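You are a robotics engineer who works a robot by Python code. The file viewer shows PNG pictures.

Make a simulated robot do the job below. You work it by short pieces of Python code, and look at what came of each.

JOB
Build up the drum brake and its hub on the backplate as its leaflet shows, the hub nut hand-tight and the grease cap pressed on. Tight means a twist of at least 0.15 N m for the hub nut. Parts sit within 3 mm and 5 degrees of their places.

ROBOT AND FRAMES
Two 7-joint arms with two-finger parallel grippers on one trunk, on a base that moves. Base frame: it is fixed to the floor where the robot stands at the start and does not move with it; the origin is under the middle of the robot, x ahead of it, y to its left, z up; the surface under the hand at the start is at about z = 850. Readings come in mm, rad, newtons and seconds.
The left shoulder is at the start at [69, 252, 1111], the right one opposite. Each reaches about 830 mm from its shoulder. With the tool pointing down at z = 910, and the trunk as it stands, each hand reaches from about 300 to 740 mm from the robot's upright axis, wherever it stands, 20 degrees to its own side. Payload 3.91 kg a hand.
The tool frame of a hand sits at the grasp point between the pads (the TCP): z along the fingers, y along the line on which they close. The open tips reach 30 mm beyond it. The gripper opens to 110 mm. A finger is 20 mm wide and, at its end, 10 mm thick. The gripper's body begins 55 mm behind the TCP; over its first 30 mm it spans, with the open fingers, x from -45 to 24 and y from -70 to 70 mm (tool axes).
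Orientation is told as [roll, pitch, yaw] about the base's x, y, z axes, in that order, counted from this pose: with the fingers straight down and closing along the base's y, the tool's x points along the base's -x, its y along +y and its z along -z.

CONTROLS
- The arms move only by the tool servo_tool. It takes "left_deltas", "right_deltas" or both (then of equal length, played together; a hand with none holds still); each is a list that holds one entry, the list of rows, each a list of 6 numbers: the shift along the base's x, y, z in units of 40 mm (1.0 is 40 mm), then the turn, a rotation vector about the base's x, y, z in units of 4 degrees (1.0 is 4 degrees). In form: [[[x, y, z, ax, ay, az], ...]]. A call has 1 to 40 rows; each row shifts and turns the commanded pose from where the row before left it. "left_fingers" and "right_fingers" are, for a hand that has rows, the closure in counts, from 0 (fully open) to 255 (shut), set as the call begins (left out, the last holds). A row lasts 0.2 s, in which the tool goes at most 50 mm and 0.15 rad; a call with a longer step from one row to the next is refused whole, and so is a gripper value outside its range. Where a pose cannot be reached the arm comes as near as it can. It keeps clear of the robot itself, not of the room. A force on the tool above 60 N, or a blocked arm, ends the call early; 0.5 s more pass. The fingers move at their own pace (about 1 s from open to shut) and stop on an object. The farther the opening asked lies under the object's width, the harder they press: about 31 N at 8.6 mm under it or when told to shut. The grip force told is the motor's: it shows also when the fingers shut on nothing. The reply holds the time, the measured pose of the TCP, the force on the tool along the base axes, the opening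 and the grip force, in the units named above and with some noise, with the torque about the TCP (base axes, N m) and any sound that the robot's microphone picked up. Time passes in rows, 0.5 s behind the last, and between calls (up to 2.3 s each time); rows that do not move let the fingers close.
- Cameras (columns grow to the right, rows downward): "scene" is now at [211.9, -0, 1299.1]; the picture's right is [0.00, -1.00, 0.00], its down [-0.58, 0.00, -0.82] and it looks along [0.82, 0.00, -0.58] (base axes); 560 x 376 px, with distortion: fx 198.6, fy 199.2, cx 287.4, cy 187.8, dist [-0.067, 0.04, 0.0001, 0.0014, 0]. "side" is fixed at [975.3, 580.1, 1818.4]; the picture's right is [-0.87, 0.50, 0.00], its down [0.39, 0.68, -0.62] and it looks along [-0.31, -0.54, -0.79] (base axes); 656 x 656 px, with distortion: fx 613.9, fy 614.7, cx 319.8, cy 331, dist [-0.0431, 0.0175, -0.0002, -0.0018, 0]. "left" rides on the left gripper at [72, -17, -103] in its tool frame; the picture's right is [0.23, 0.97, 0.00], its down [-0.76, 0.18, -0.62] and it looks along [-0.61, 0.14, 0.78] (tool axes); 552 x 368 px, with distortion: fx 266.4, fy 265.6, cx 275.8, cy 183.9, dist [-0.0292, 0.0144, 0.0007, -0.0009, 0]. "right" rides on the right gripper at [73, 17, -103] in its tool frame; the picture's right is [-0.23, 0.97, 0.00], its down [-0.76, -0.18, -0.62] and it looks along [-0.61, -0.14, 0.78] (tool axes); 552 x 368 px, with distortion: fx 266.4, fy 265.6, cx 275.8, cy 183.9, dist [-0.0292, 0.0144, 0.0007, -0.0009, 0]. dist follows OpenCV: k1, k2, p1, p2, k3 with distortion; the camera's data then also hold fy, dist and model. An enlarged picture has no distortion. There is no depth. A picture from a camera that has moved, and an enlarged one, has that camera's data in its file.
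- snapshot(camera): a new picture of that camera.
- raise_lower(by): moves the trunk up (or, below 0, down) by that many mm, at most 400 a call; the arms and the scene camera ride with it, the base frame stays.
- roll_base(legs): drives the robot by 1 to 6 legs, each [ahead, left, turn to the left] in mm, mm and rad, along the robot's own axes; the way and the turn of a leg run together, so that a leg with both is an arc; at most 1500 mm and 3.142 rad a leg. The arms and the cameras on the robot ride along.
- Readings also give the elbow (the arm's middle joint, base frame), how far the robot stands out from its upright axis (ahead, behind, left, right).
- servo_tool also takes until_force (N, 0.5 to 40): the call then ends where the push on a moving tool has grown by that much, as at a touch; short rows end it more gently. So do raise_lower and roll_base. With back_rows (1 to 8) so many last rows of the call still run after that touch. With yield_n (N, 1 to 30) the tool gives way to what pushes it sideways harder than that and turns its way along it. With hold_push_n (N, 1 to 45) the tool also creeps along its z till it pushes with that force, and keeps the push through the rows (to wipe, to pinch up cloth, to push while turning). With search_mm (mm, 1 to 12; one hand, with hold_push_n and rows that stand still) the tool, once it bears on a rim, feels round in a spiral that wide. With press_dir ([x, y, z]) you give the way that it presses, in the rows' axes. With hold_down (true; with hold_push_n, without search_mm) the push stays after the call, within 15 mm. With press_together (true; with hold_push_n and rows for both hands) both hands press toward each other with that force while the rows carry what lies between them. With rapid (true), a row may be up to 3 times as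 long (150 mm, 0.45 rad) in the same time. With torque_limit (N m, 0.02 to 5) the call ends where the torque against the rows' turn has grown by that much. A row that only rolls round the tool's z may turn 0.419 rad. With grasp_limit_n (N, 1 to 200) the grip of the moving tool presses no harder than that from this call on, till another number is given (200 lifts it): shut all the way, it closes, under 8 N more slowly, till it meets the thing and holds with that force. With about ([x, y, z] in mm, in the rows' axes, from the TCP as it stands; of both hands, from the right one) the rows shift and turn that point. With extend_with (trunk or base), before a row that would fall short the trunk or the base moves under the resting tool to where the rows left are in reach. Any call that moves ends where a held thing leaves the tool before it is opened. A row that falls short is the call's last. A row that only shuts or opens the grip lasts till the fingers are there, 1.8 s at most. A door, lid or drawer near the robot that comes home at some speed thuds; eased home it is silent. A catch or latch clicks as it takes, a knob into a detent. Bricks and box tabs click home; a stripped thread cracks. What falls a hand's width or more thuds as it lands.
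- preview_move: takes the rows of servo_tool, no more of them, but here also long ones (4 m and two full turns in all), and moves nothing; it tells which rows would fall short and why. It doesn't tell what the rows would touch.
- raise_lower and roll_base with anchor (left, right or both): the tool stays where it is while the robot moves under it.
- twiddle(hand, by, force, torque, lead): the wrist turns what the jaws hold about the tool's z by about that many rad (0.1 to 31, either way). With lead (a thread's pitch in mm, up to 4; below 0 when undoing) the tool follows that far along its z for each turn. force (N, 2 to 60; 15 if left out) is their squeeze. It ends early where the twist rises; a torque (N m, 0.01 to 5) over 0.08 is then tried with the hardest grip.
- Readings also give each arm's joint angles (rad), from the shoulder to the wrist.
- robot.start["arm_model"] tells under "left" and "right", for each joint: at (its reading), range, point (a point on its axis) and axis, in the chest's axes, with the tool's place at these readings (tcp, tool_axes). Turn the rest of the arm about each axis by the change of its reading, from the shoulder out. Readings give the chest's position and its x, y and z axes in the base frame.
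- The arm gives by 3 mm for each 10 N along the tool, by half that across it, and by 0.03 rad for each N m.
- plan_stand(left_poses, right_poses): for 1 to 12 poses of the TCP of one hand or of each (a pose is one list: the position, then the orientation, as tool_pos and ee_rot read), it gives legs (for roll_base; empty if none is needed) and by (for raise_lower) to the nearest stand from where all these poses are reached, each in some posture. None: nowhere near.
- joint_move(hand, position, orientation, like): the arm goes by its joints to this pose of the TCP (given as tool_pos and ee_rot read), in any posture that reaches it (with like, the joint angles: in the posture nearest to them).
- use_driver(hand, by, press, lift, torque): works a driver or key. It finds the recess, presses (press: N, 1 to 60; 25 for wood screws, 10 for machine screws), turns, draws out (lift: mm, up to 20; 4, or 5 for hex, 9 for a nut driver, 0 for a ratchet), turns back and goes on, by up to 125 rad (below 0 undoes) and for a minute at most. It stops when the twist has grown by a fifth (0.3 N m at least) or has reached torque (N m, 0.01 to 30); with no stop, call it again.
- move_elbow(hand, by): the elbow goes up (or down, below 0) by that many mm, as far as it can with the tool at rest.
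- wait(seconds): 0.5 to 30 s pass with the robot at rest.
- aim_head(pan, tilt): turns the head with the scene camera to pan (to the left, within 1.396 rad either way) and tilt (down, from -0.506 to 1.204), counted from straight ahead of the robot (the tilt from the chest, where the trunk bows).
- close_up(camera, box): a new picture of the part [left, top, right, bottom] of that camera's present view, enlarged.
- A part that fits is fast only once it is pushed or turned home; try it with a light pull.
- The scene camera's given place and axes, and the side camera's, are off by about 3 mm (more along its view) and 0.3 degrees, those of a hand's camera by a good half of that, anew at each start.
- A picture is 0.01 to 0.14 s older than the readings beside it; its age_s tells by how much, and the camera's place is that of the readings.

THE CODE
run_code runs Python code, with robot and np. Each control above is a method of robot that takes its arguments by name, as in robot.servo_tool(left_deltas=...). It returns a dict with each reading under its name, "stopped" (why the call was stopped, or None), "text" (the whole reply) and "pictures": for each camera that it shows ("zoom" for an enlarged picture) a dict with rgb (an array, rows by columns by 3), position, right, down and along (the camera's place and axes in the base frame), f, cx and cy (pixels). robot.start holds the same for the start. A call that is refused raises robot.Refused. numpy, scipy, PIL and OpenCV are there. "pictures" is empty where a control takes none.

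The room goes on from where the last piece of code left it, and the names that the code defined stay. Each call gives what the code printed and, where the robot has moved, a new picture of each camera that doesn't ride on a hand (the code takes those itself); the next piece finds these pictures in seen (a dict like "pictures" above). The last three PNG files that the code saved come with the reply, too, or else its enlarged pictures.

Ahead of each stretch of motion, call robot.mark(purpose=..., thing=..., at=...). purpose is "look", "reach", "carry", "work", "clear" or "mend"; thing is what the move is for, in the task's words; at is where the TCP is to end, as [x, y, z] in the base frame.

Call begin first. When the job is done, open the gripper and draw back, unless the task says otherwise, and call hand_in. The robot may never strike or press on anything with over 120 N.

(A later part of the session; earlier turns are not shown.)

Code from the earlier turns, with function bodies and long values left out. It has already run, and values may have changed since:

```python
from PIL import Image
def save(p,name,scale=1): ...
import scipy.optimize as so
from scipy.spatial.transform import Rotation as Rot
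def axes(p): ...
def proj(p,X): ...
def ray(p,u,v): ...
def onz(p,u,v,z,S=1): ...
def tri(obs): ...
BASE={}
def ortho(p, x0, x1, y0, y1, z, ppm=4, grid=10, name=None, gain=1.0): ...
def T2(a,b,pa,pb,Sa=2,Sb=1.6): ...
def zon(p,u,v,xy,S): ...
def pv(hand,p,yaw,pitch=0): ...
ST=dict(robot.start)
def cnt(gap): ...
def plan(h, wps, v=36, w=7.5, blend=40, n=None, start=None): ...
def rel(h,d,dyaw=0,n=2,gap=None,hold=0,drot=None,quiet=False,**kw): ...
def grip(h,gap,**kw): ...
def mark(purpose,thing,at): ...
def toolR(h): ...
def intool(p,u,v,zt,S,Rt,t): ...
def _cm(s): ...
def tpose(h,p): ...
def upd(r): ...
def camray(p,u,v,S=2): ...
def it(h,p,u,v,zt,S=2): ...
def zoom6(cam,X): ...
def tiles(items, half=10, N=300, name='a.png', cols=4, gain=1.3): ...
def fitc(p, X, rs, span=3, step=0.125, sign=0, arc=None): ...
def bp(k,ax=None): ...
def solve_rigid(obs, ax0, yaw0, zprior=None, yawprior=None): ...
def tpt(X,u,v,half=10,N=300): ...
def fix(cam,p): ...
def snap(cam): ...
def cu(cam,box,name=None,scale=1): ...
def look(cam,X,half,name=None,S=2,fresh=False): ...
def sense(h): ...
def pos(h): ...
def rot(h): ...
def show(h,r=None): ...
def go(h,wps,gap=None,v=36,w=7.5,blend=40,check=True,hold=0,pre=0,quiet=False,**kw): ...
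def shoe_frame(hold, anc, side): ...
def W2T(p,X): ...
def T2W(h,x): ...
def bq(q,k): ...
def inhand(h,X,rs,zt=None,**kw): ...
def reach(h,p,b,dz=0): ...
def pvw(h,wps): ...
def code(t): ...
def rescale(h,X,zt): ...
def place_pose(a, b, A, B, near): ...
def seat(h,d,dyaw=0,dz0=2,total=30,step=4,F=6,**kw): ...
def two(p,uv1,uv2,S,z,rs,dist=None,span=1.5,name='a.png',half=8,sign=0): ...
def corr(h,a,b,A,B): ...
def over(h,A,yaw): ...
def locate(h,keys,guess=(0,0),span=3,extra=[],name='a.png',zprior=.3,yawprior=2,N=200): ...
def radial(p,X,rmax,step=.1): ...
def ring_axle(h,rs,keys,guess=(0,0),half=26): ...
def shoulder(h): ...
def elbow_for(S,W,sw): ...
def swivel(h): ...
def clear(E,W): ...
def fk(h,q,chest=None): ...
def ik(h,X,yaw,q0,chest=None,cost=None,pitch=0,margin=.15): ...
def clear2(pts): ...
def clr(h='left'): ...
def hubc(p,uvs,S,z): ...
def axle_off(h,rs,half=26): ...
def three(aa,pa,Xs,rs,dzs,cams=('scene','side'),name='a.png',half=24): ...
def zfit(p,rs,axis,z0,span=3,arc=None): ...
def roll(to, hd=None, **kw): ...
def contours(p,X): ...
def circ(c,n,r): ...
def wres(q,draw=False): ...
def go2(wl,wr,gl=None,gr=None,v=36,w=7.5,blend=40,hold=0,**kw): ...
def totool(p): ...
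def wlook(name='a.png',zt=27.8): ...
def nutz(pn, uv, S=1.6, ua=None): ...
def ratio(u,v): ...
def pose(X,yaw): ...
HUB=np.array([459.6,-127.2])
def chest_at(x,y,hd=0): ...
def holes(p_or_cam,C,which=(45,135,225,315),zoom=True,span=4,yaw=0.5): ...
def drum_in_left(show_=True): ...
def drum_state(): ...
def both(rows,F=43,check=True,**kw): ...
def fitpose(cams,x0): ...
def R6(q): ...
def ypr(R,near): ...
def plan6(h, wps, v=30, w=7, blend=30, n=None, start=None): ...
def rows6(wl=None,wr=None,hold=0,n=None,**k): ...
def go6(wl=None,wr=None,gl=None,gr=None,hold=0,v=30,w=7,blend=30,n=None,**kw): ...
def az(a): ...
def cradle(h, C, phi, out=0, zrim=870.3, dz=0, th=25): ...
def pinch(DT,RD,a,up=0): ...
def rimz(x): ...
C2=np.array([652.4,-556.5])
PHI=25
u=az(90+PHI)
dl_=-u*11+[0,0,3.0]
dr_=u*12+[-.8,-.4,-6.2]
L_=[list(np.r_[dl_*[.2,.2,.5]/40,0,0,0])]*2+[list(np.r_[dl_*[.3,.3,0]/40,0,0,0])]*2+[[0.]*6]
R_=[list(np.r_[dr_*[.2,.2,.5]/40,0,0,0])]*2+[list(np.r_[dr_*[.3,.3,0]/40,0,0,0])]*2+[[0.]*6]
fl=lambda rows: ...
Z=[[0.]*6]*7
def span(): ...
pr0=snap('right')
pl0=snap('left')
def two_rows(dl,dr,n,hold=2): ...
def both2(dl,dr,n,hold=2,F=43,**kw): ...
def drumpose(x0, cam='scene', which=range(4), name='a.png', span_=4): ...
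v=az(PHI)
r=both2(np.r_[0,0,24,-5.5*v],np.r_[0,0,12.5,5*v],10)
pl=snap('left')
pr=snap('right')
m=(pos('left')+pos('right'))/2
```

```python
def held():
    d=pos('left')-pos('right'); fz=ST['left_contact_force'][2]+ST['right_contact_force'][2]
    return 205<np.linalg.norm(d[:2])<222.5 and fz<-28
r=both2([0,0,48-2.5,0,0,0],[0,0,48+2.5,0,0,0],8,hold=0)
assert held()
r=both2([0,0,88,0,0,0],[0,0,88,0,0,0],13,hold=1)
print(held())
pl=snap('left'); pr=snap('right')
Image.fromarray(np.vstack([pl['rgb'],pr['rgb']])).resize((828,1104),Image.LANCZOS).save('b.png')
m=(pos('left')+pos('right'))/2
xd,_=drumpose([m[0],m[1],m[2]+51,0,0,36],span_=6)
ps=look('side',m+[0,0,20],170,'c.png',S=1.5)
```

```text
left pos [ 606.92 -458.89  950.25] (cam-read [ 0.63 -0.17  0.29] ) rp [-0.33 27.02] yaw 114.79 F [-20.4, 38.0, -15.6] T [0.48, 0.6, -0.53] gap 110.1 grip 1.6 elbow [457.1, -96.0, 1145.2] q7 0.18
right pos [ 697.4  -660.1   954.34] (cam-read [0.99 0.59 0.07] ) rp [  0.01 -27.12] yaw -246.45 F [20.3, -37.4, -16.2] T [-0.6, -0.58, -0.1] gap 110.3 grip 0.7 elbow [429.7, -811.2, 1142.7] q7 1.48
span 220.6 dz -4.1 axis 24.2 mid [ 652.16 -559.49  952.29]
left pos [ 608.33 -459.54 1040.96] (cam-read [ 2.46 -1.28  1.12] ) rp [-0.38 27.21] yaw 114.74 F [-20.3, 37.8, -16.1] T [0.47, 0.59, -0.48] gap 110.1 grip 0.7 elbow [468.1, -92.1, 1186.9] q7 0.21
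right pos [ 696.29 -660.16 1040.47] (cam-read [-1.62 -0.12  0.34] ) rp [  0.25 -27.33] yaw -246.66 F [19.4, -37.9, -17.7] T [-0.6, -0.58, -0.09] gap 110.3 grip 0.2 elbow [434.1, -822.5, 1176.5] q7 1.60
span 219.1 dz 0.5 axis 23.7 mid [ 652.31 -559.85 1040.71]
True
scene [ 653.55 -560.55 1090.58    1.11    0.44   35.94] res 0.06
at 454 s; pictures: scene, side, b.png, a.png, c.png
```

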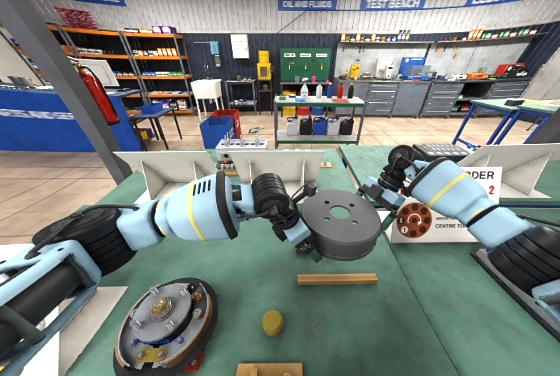

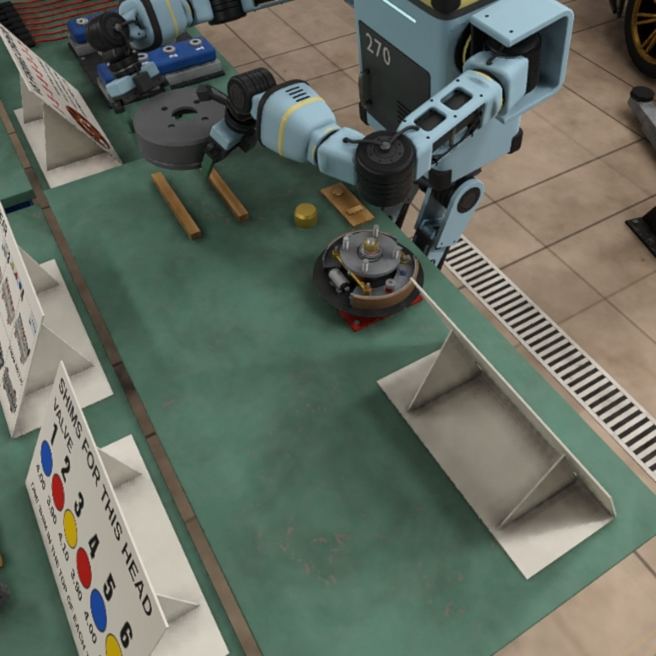

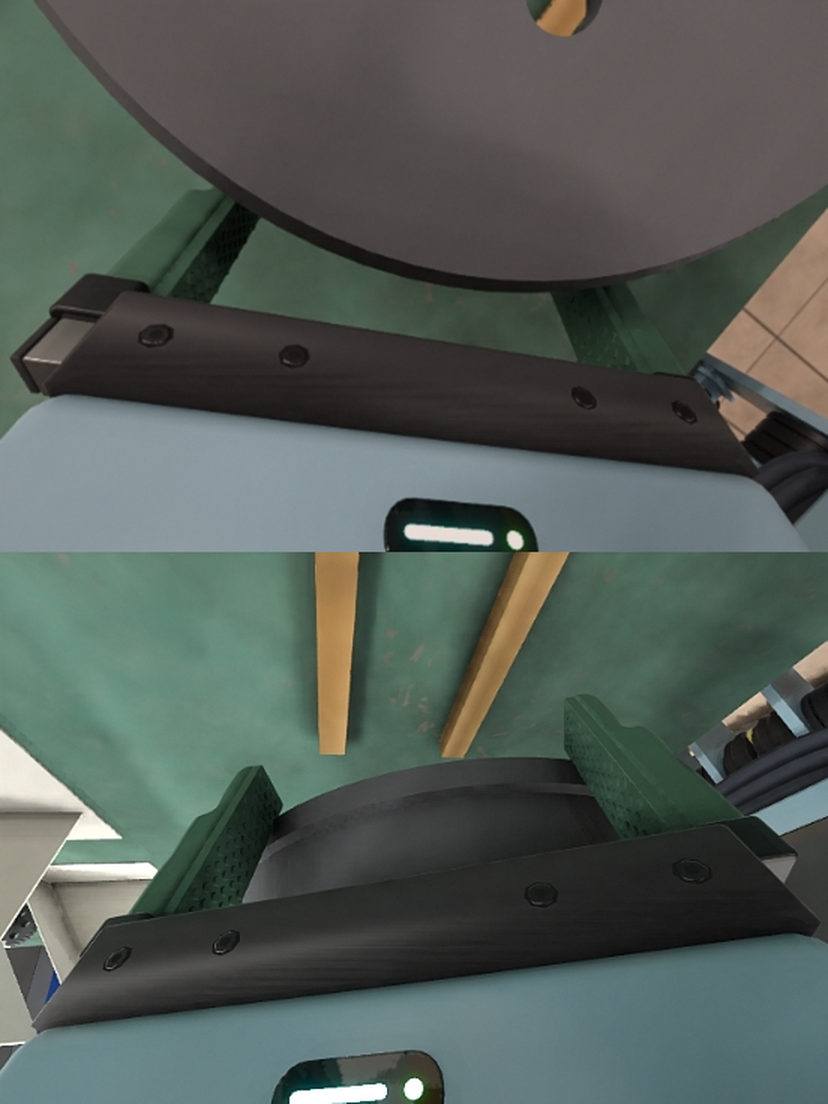

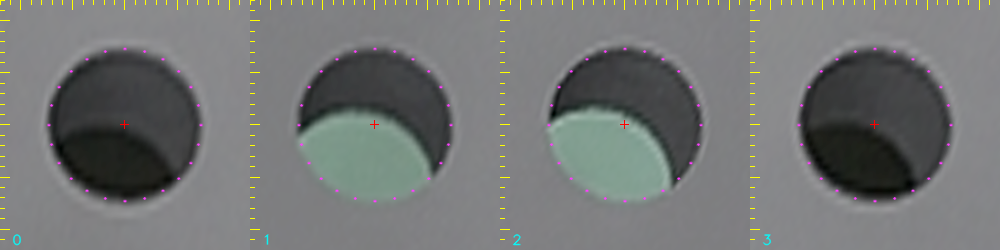

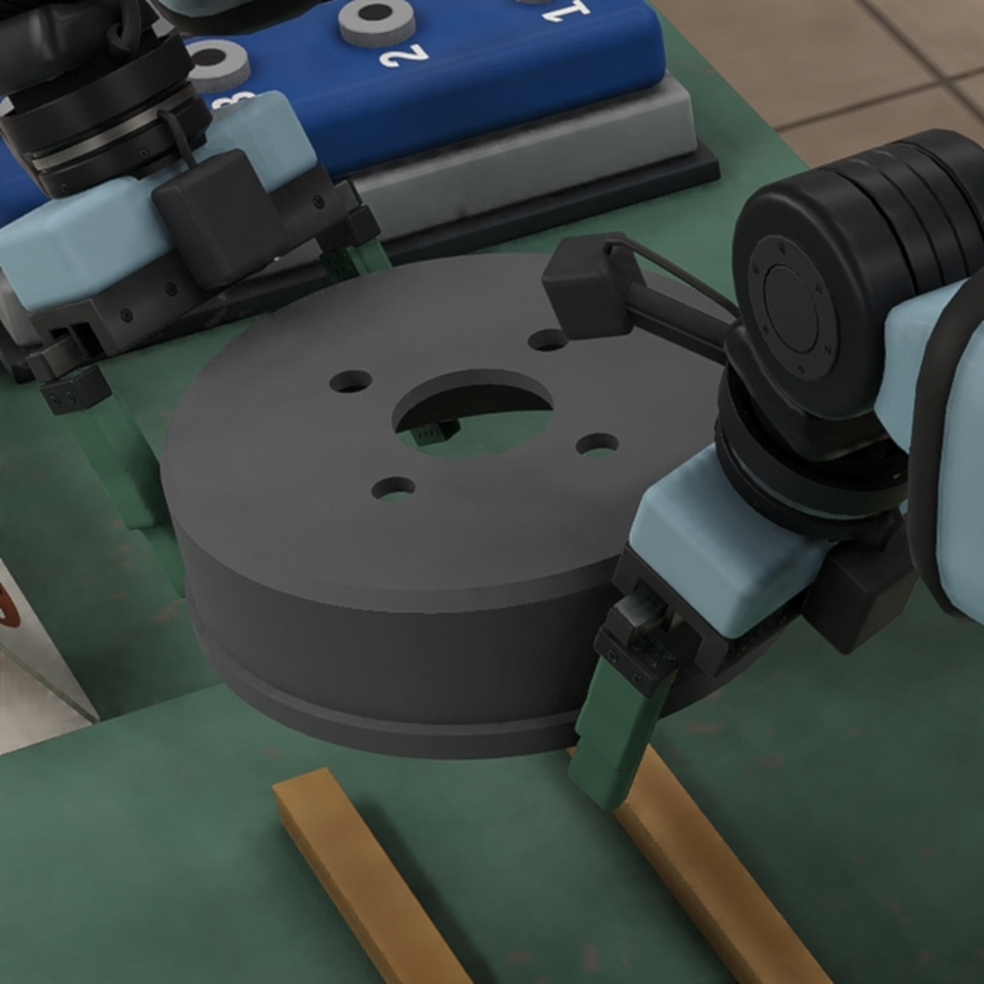

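```python
sd=snap('side'); print('things on the floor',[onz(sd,u_,v_,z_,1).round(0) for u_,v_,z_ in [(627,222,0),(655,257,0),(640,95,100),(635,60,0)]])
bx,by,bh=ST['robot x, y, heading']; psi=45.5-35.9
off=Rot.from_euler('z',psi,degrees=True).apply([652.8-bx,-560.1-by,0]); tgt=HUB-off[:2]; print(tgt,np.degrees(bh)+psi)
ok=min(np.linalg.norm(onz(sd,u_,v_,0,1)[:2]-tgt) for u_,v_ in [(627,222),(655,257)])>450; print(ok)
if ok:
    r=roll(tgt,np.degrees(bh)+psi); show('left'); show('right'); span(); print(held())
    m=(pos('left')+pos('right'))/2
    xd,_=drumpose([m[0],m[1],m[2]+50,0,0,45.5],span_=6)
    ps=look('side',m+[0,0,-30],190,'c.png',S=1.5); pc=look('scene',m+[0,0,-30],190,'b.png',S=2)
```

```text
things on the floor [array([-1225.,  -518.,     0.]), array([-1161.,  -303.,     0.]), array([-1931., -1124.,   100.]), array([-2378., -1508.,     0.])]
[-68.58 -68.56] 9.141633763895342
True
base [-70.9, -71.8, 0.172] None {}
left pos [ 397.46  -34.34 1041.03] (cam-read [ 1.53 -0.28  0.06] ) rp [-0.27 27.24] yaw 124.62 F [-26.7, 34.5, -15.8] T [0.39, 0.76, -0.46] gap 110.1 grip 1.0 elbow [197.6, 305.9, 1187.5] q7 0.21
right pos [ 518.69 -216.36 1039.38] (cam-read [ 1.18  0.67 -0.04] ) rp [  0.33 -27.34] yaw -236.80 F [25.4, -34.7, -17.6] T [-0.48, -0.74, -0.16] gap 110.3 grip 0.5 elbow [291.1, -422.4, 1175.1] q7 1.59
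span 218.7 dz 1.6 axis 33.7 mid [ 458.08 -125.35 1040.21]
True
scene [ 459.89 -126.43 1090.59    1.      0.71   45.71] res 0.02
at 467 s; pictures: scene, side, a.png, c.png, b.png
```

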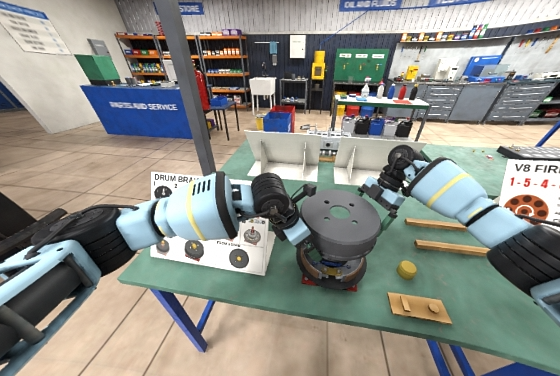

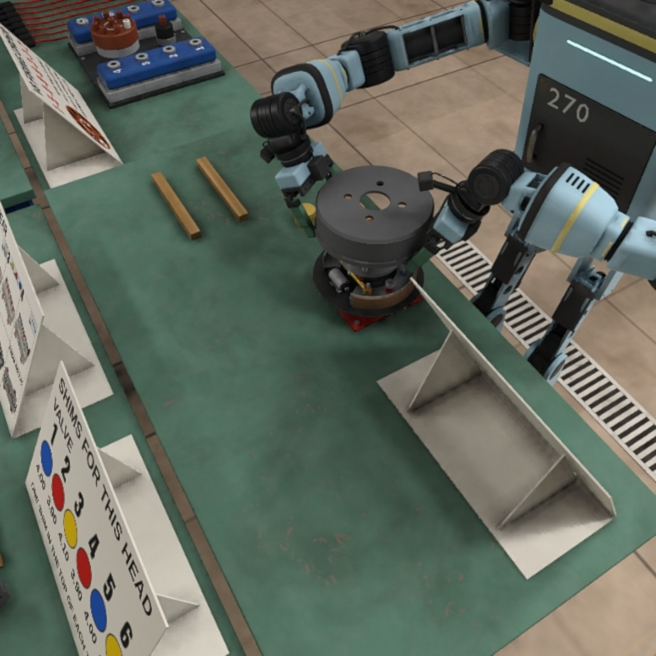

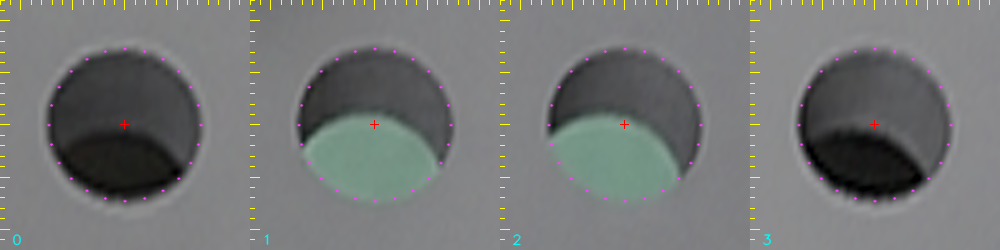

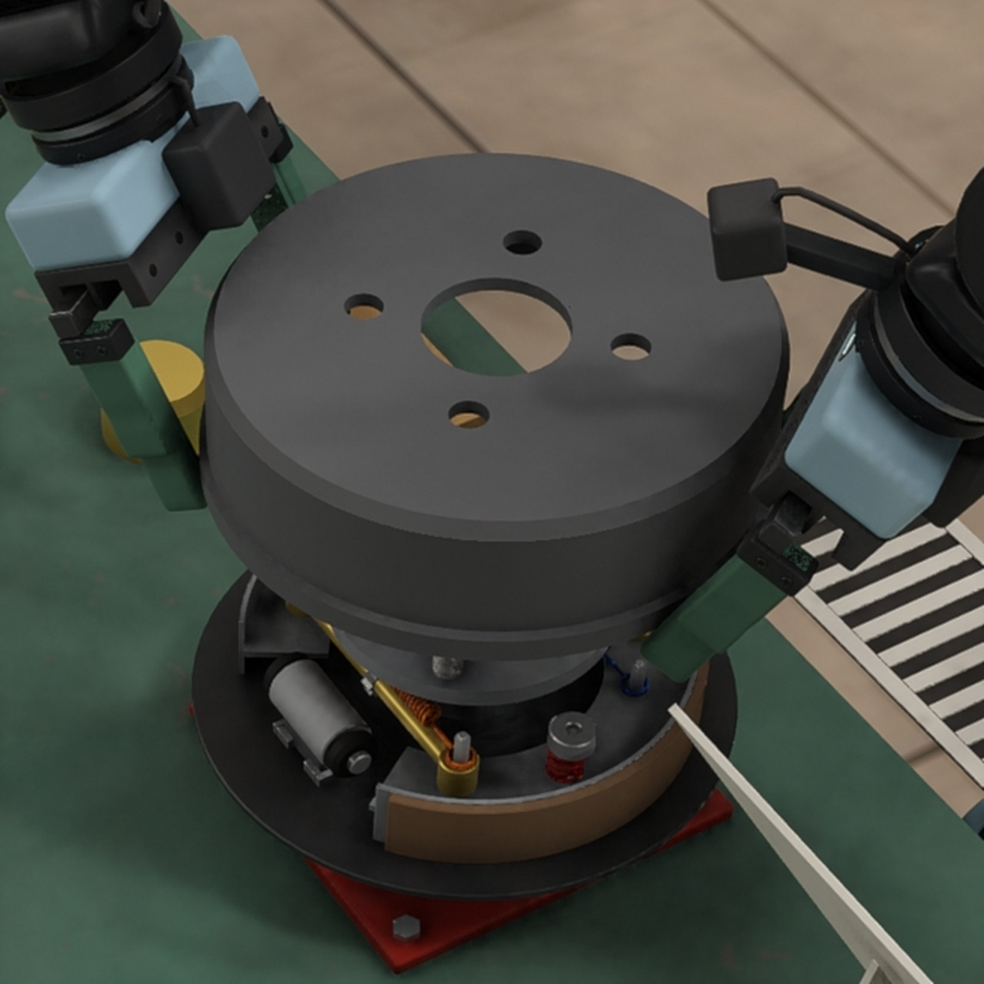

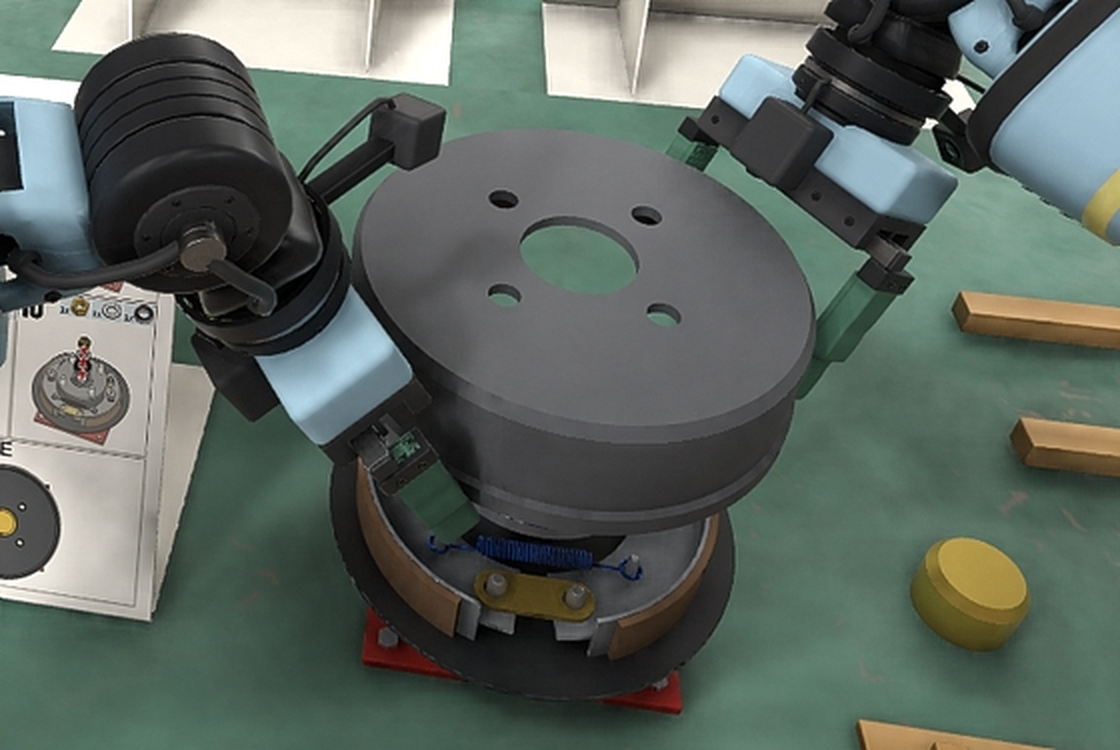

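```python
xs,_=drumpose(xd,cam='side',name='b.png',span_=6)
ptsT=[(x,y,z) for x in (-24,24) for y in (-70,70) for z in (-55,-110)]+[(-48,y,z) for y in (-22,22) for z in (-58,-112)]+[(x,y,z) for x in (-12,12) for y in (-85,85) for z in (-40,-66)]
def leafgap(X):
    n=np.array([-.862,.506]); d=(np.array([X[0],X[2]])-[527,1114])@n; dy=76-X[1]
    return np.hypot(max(d,0),max(dy,0)) if d>0 else dy
u=az(90+33.7)
for dz,out in [(0,0),(-90,0),(-118,0),(-122,18),(-60,20)]:
    print(dz,out,round(min(leafgap(T2W('left',q)+[0,0,dz]+u*out) for q in ptsT),1),'wrist',round(leafgap(T2W('left',(0,0,-190))+[0,0,dz]+u*out)-55,1))
r=both2([0.3,-1.0,-88-1.2,0,0,0],[0.3,-1.0,-88+1.2,0,0,0],13,hold=2)
m=(pos('left')+pos('right'))/2
xd,oc=drumpose([m[0]+1,m[1]-1,m[2]+50,0,0,45.6],span_=5,name='b.png')
xs,os_=drumpose(xd,cam='side',name=None,span_=5)
ps=look('side',xd[:3]+[0,0,-5],70,'c.png',S=1.5); pc=look('scene',xd[:3]+[0,0,-5],60,'a.png',S=2)
```

```text
side [ 459.06 -128.3  1091.13    0.78    0.87   45.71] res 0.03
0 0 57.9 wrist 151.2
-90 0 32.5 wrist 106.8
-118 0 28.7 wrist 93.1
-122 18 15.8 wrist 96.3
-60 20 31.4 wrist 128.1
left pos [397.92 -35.62 950.82] (cam-read [ 0.43 -0.24 -0.75] ) rp [-0.45 26.98] yaw 124.48 F [-26.9, 34.5, -17.6] T [0.41, 0.7, -0.57] gap 110.1 grip 1.2 elbow [185.3, 297.6, 1140.0] q7 0.18
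   {'left_mean force': [-26.64, 33.82, -17.51]}
right pos [ 518.31 -218.66  954.63] (cam-read [-0.37  0.48  0.06] ) rp [  0.14 -27.27] yaw -236.89 F [26.5, -34.8, -15.1] T [-0.45, -0.7, -0.17] gap 110.3 grip 0.2 elbow [281.7, -412.7, 1142.2] q7 1.48
   {'right_mean force': [26.47, -34.11, -16.3]}
span 219.1 dz -3.8 axis 33.3 mid [ 458.12 -127.14  952.73]
scene [ 456.97 -125.72 1003.49   -0.34   -0.23   45.58] res 0.04
side [ 457.75 -126.93 1004.12   -0.82   -0.3    45.69] res 0.03
at 471 s; pictures: scene, side, b.png, c.png, a.png
```

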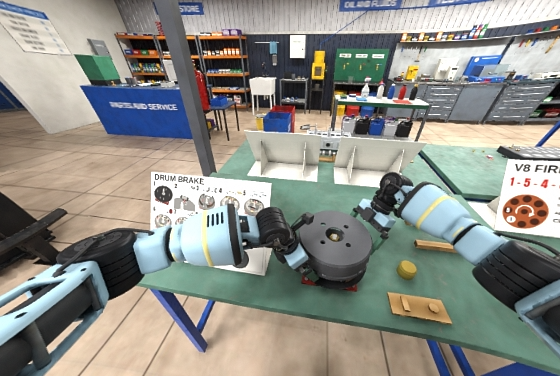

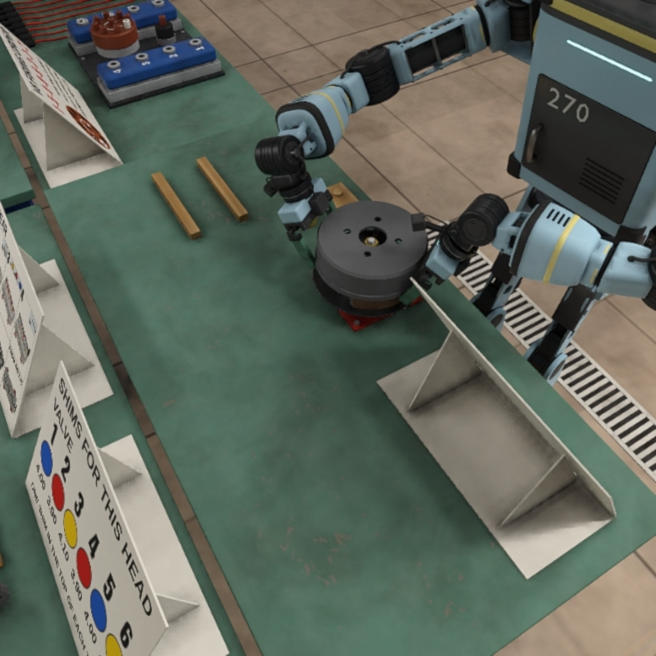

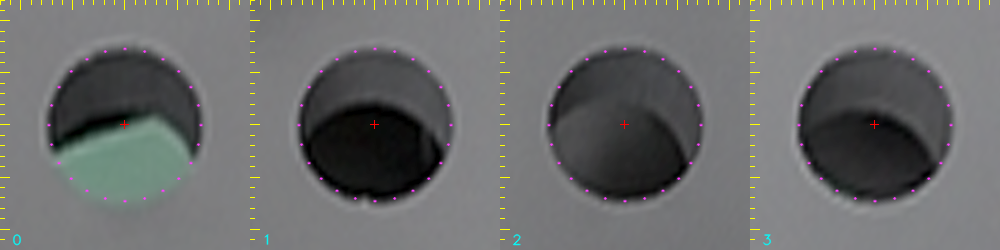

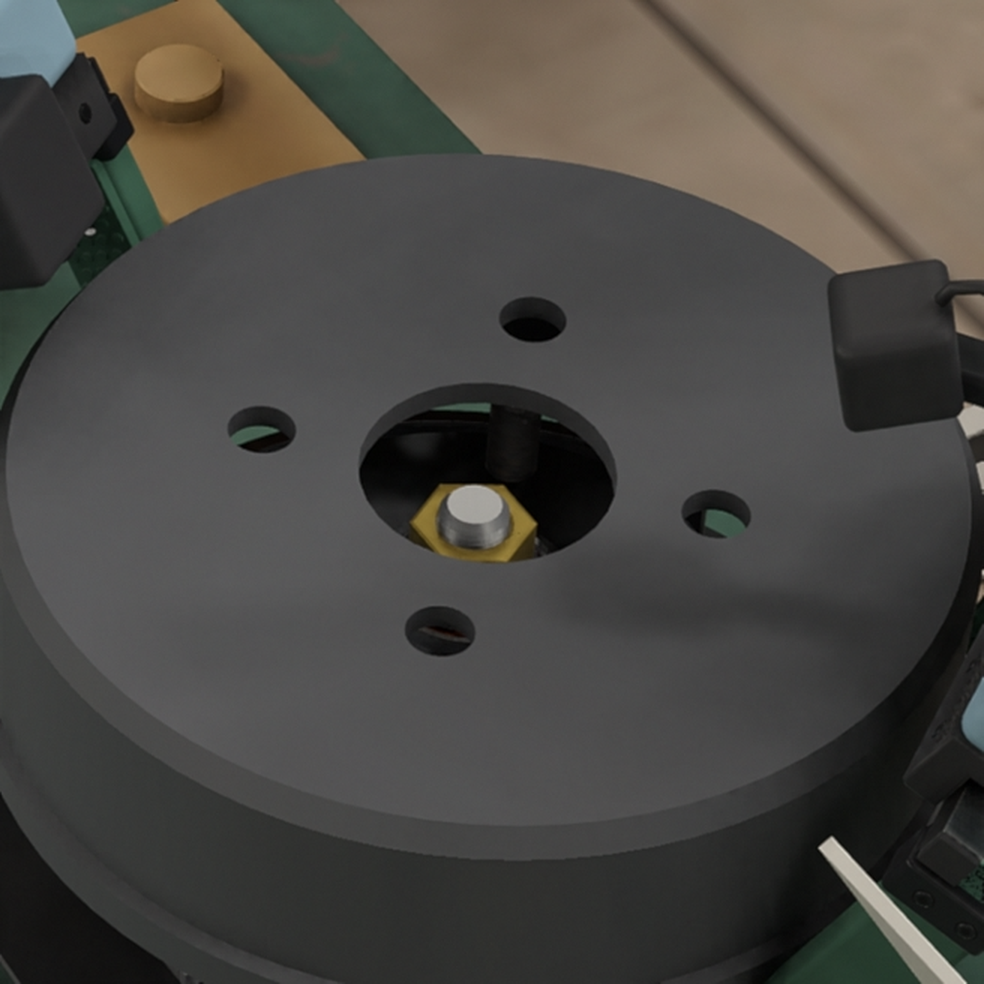

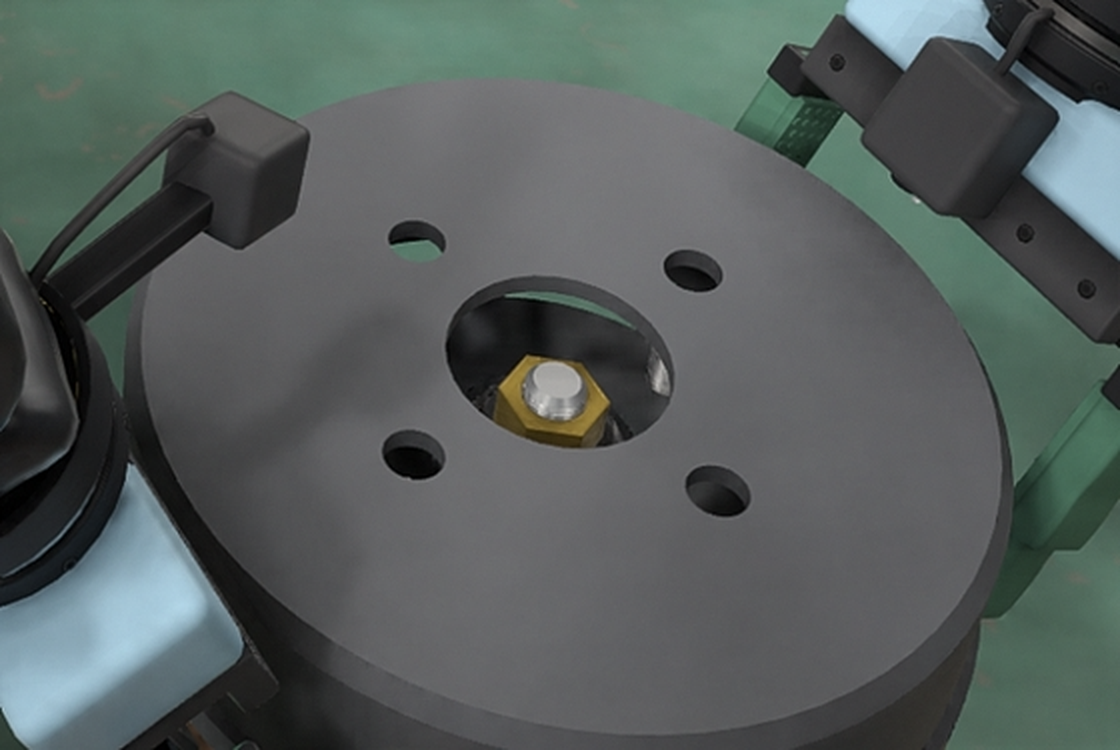

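```python
def drum_vs_axle(zt,name='a.png',guess=None,dzg=None):
    A_=[];b_=[];items=[]
    for cam in ('scene','side'):
        snap(cam); X0=np.array([*(HUB if guess is None else guess),zt]); p=zoom6(cam,X0)
        ch,s1=fitc(p,X0,[27.5],span=5,step=.125); ca,s2=fitc(p,[HUB[0],HUB[1],994.3],[5.85],span=4,step=.1,sign=-1)
        items+=[(cam+' hole',p,ch,[27.5]),(cam+' axle',p,ca,[5.85])]
        d=ch-np.array(p['position']); d/=np.linalg.norm(d); e1=np.cross(d,[0,0,1]); e1/=np.linalg.norm(e1); e2=np.cross(d,e1)
        for e in (e1,e2): A_.append(e); b_.append(e@(ch-ca))
        print(cam,ch,ca)
    s,res=np.linalg.lstsq(np.array(A_),np.array(b_),rcond=None)[:2]; print('drum top - axle top',s,'res',np.sqrt(res))
    if name: tiles(items,half=30,N=330,name=name)
    return s
s=drum_vs_axle(1003.7)
snap('left'); pl=BASE['left']; pr=snap('right')
Image.fromarray(np.vstack([pl['rgb'],pr['rgb']])).resize((828,1104),Image.LANCZOS).save('b.png')
X=np.array([457.5,-127,1003.7])+50*az(135.6); pz=zoom6('left',X); Image.fromarray(pz['rgb']).resize((1104,736),Image.LANCZOS).save('c.png')
```

```text
scene [ 456.48 -125.33 1003.7 ] [ 458.5 -126.7  994.3]
side [ 457.48 -126.95 1003.7 ] [ 459.4 -128.3  994.3]
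drum top - axle top [-1.96  1.34  9.35] res [0.04]
at 471 s; pictures: a.png, b.png, c.png
```

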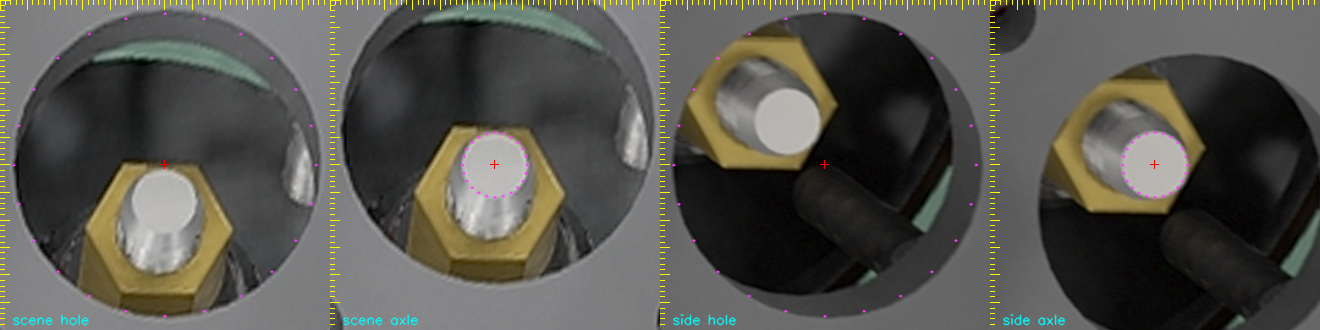

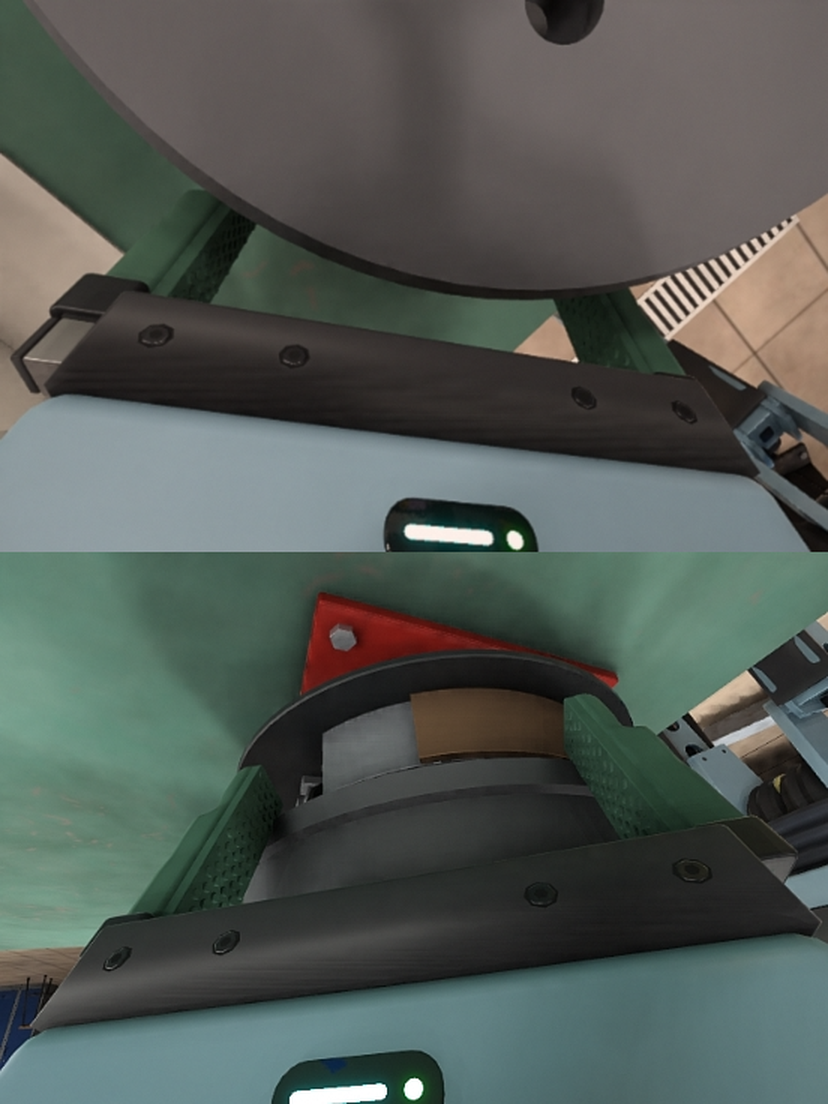

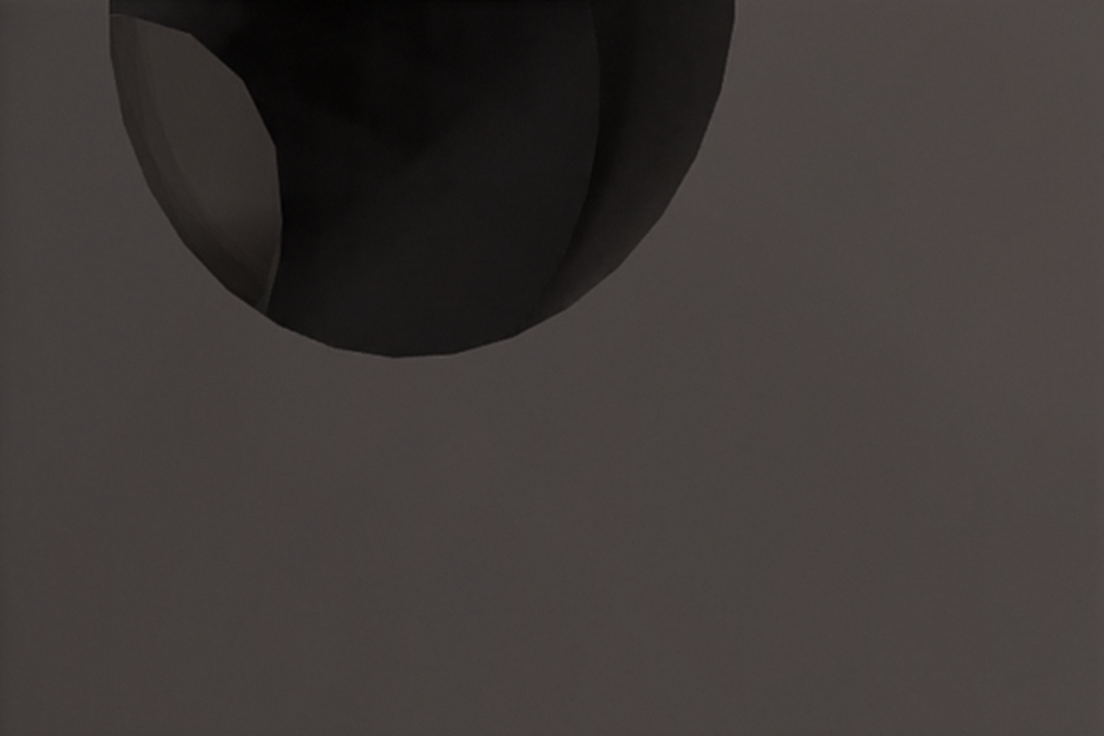

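```python
r=both2([2,-1.3,-6.5+.5,0,0,0],[2,-1.3,-6.5-.5,0,0,0],3,hold=2)
s=drum_vs_axle(997.3)
xd,oc=drumpose([458.5,-127,997.3,0,0,45.6],span_=4,name=None)
xs,os_=drumpose([459.4,-128,997.3,0,0,45.6],cam='side',name=None,span_=4)
snap('left'); X=np.array([459.6,-127.2,997.3])+50*az(135.6); pz=zoom6('left',X); Image.fromarray(np.clip(pz['rgb']*1.8,0,255).astype(np.uint8)).resize((828,552),Image.LANCZOS).save('c.png')
ch,_=fitc(pz,X,[7.3],span=4,step=.1,arc=range(45,225,5)); cs_,_=fitc(pz,[X[0],X[1],988],[4.7],span=4,step=.1,arc=range(135,260,5)); print('hole',ch,'stud',cs_)
tiles([('hole',pz,ch,[7.3]),('stud',pz,[ch[0],ch[1],988],[4.7,6])],half=12,N=400,name='b.png',gain=2.5)
```

```text
left pos [398.6  -37.49 944.09] (cam-read [1.59 1.22 0.37] ) rp [-0.36 27.03] yaw 124.50 F [-25.9, 33.4, -17.9] T [0.41, 0.67, -0.54] gap 110.1 grip 1.3 elbow [188.3, 296.3, 1138.2] q7 0.17
   {'left_mean force': [-25.87, 33.74, -17.42]}
right pos [ 519.96 -219.8   947.93] (cam-read [-0.27  0.99  0.07] ) rp [  0.22 -27.27] yaw -236.80 F [25.7, -34.3, -17.0] T [-0.49, -0.69, -0.17] gap 110.3 grip 0.1 elbow [280.9, -406.1, 1143.5] q7 1.46
   {'right_mean force': [25.72, -33.6, -16.43]}
span 219.0 dz -3.8 axis 33.7 mid [ 459.28 -128.65  946.01]
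scene [ 458.23 -126.83  997.3 ] [ 458.5 -126.6  994.3]
side [ 459.73 -128.07  997.3 ] [ 459.4 -128.2  994.3]
drum top - axle top [ 0.07 -0.26  2.6 ] res [0.04]
scene [ 458.7  -127.1   997.17   -0.41   -0.19   45.68] res 0.03
side [ 460.08 -127.98  997.99   -0.71   -0.24   45.65] res 0.08
hole [425.08 -91.02 997.3 ] stud [422.28 -94.92 988.  ]
at 472 s; pictures: scene, side, a.png, c.png, b.png
```

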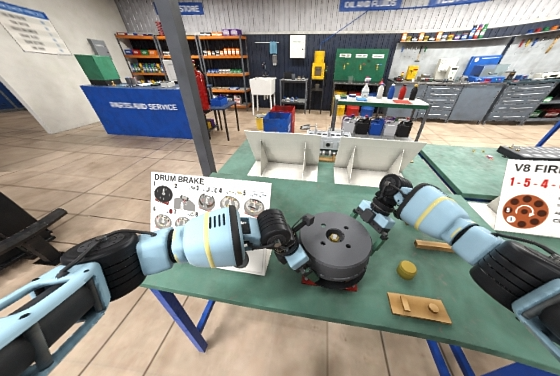

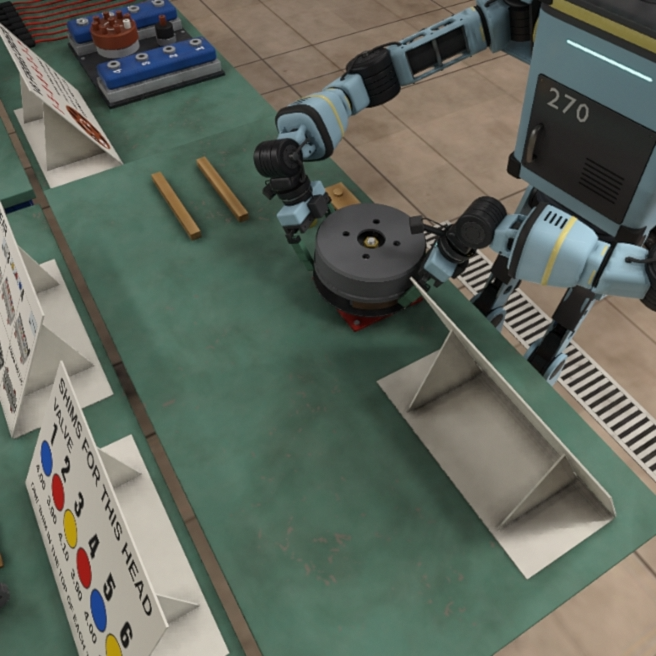

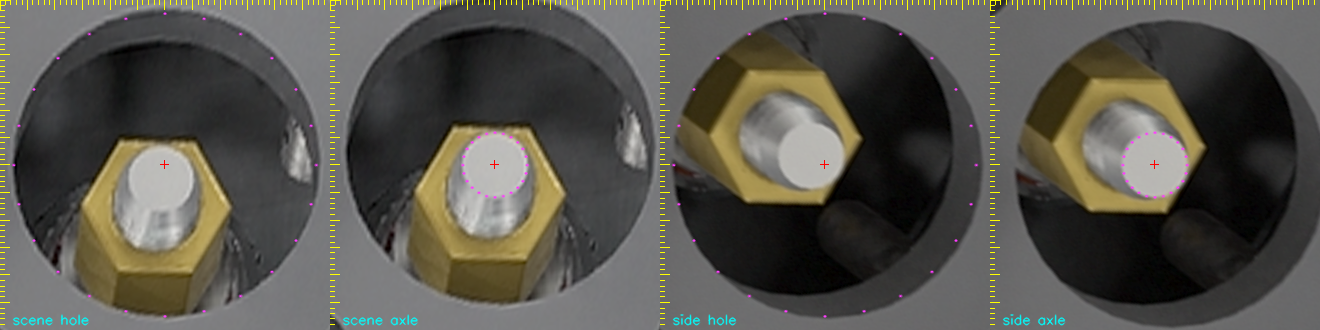

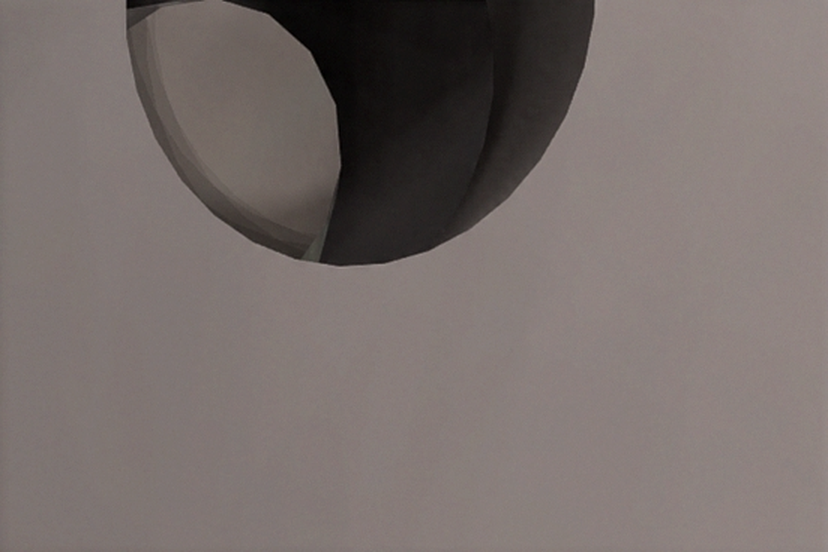

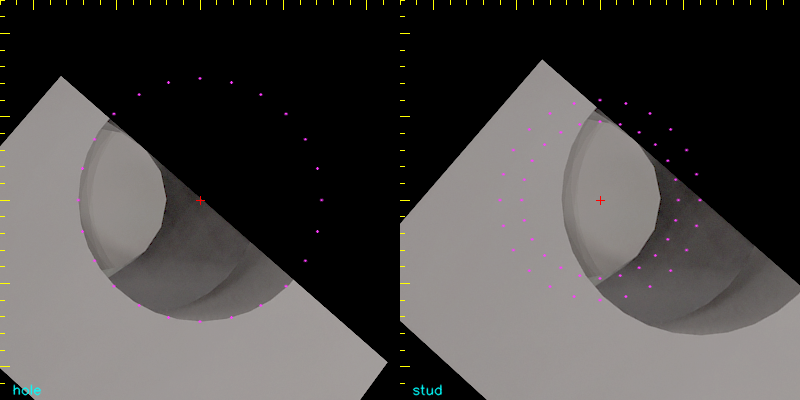

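```python
r=both2([0,.4,-10,0,0,0],[0,.4,-10,0,0,0],6,hold=2)
print('load',r['left_mean force'][2]+r['right_mean force'][2])
ps=look('side',[459.6,-127.2,975],130,'c.png',S=1.5); pc=look('scene',[459.6,-127.2,985],60,'a.png',S=2)
pl=snap('left'); pr=snap('right')
Image.fromarray(np.vstack([pl['rgb'],pr['rgb']])).resize((828,1104),Image.LANCZOS).save('b.png')
```

```text
left pos [398.   -36.18 933.84] (cam-read [ 1.   -0.15 -0.91] ) rp [-0.37 26.89] yaw 124.48 F [-26.7, 33.9, -17.7] T [0.43, 0.68, -0.5] gap 110.1 grip 1.3 elbow [183.7, 296.6, 1132.0] q7 0.16
   {'left_mean force': [-26.98, 33.61, -17.39]}
right pos [ 519.23 -219.47  936.94] (cam-read [ 1.06  0.65 -2.31] ) rp [  0.26 -27.25] yaw -236.89 F [26.8, -34.3, -15.6] T [-0.46, -0.68, -0.18] gap 110.3 grip 0.1 elbow [281.2, -403.8, 1136.6] q7 1.45
   {'right_mean force': [26.97, -33.82, -16.08]}
span 219.8 dz -3.1 axis 33.5 mid [ 458.62 -127.82  935.39]
load -33.47
at 474 s; pictures: scene, side, c.png, a.png, b.png
```

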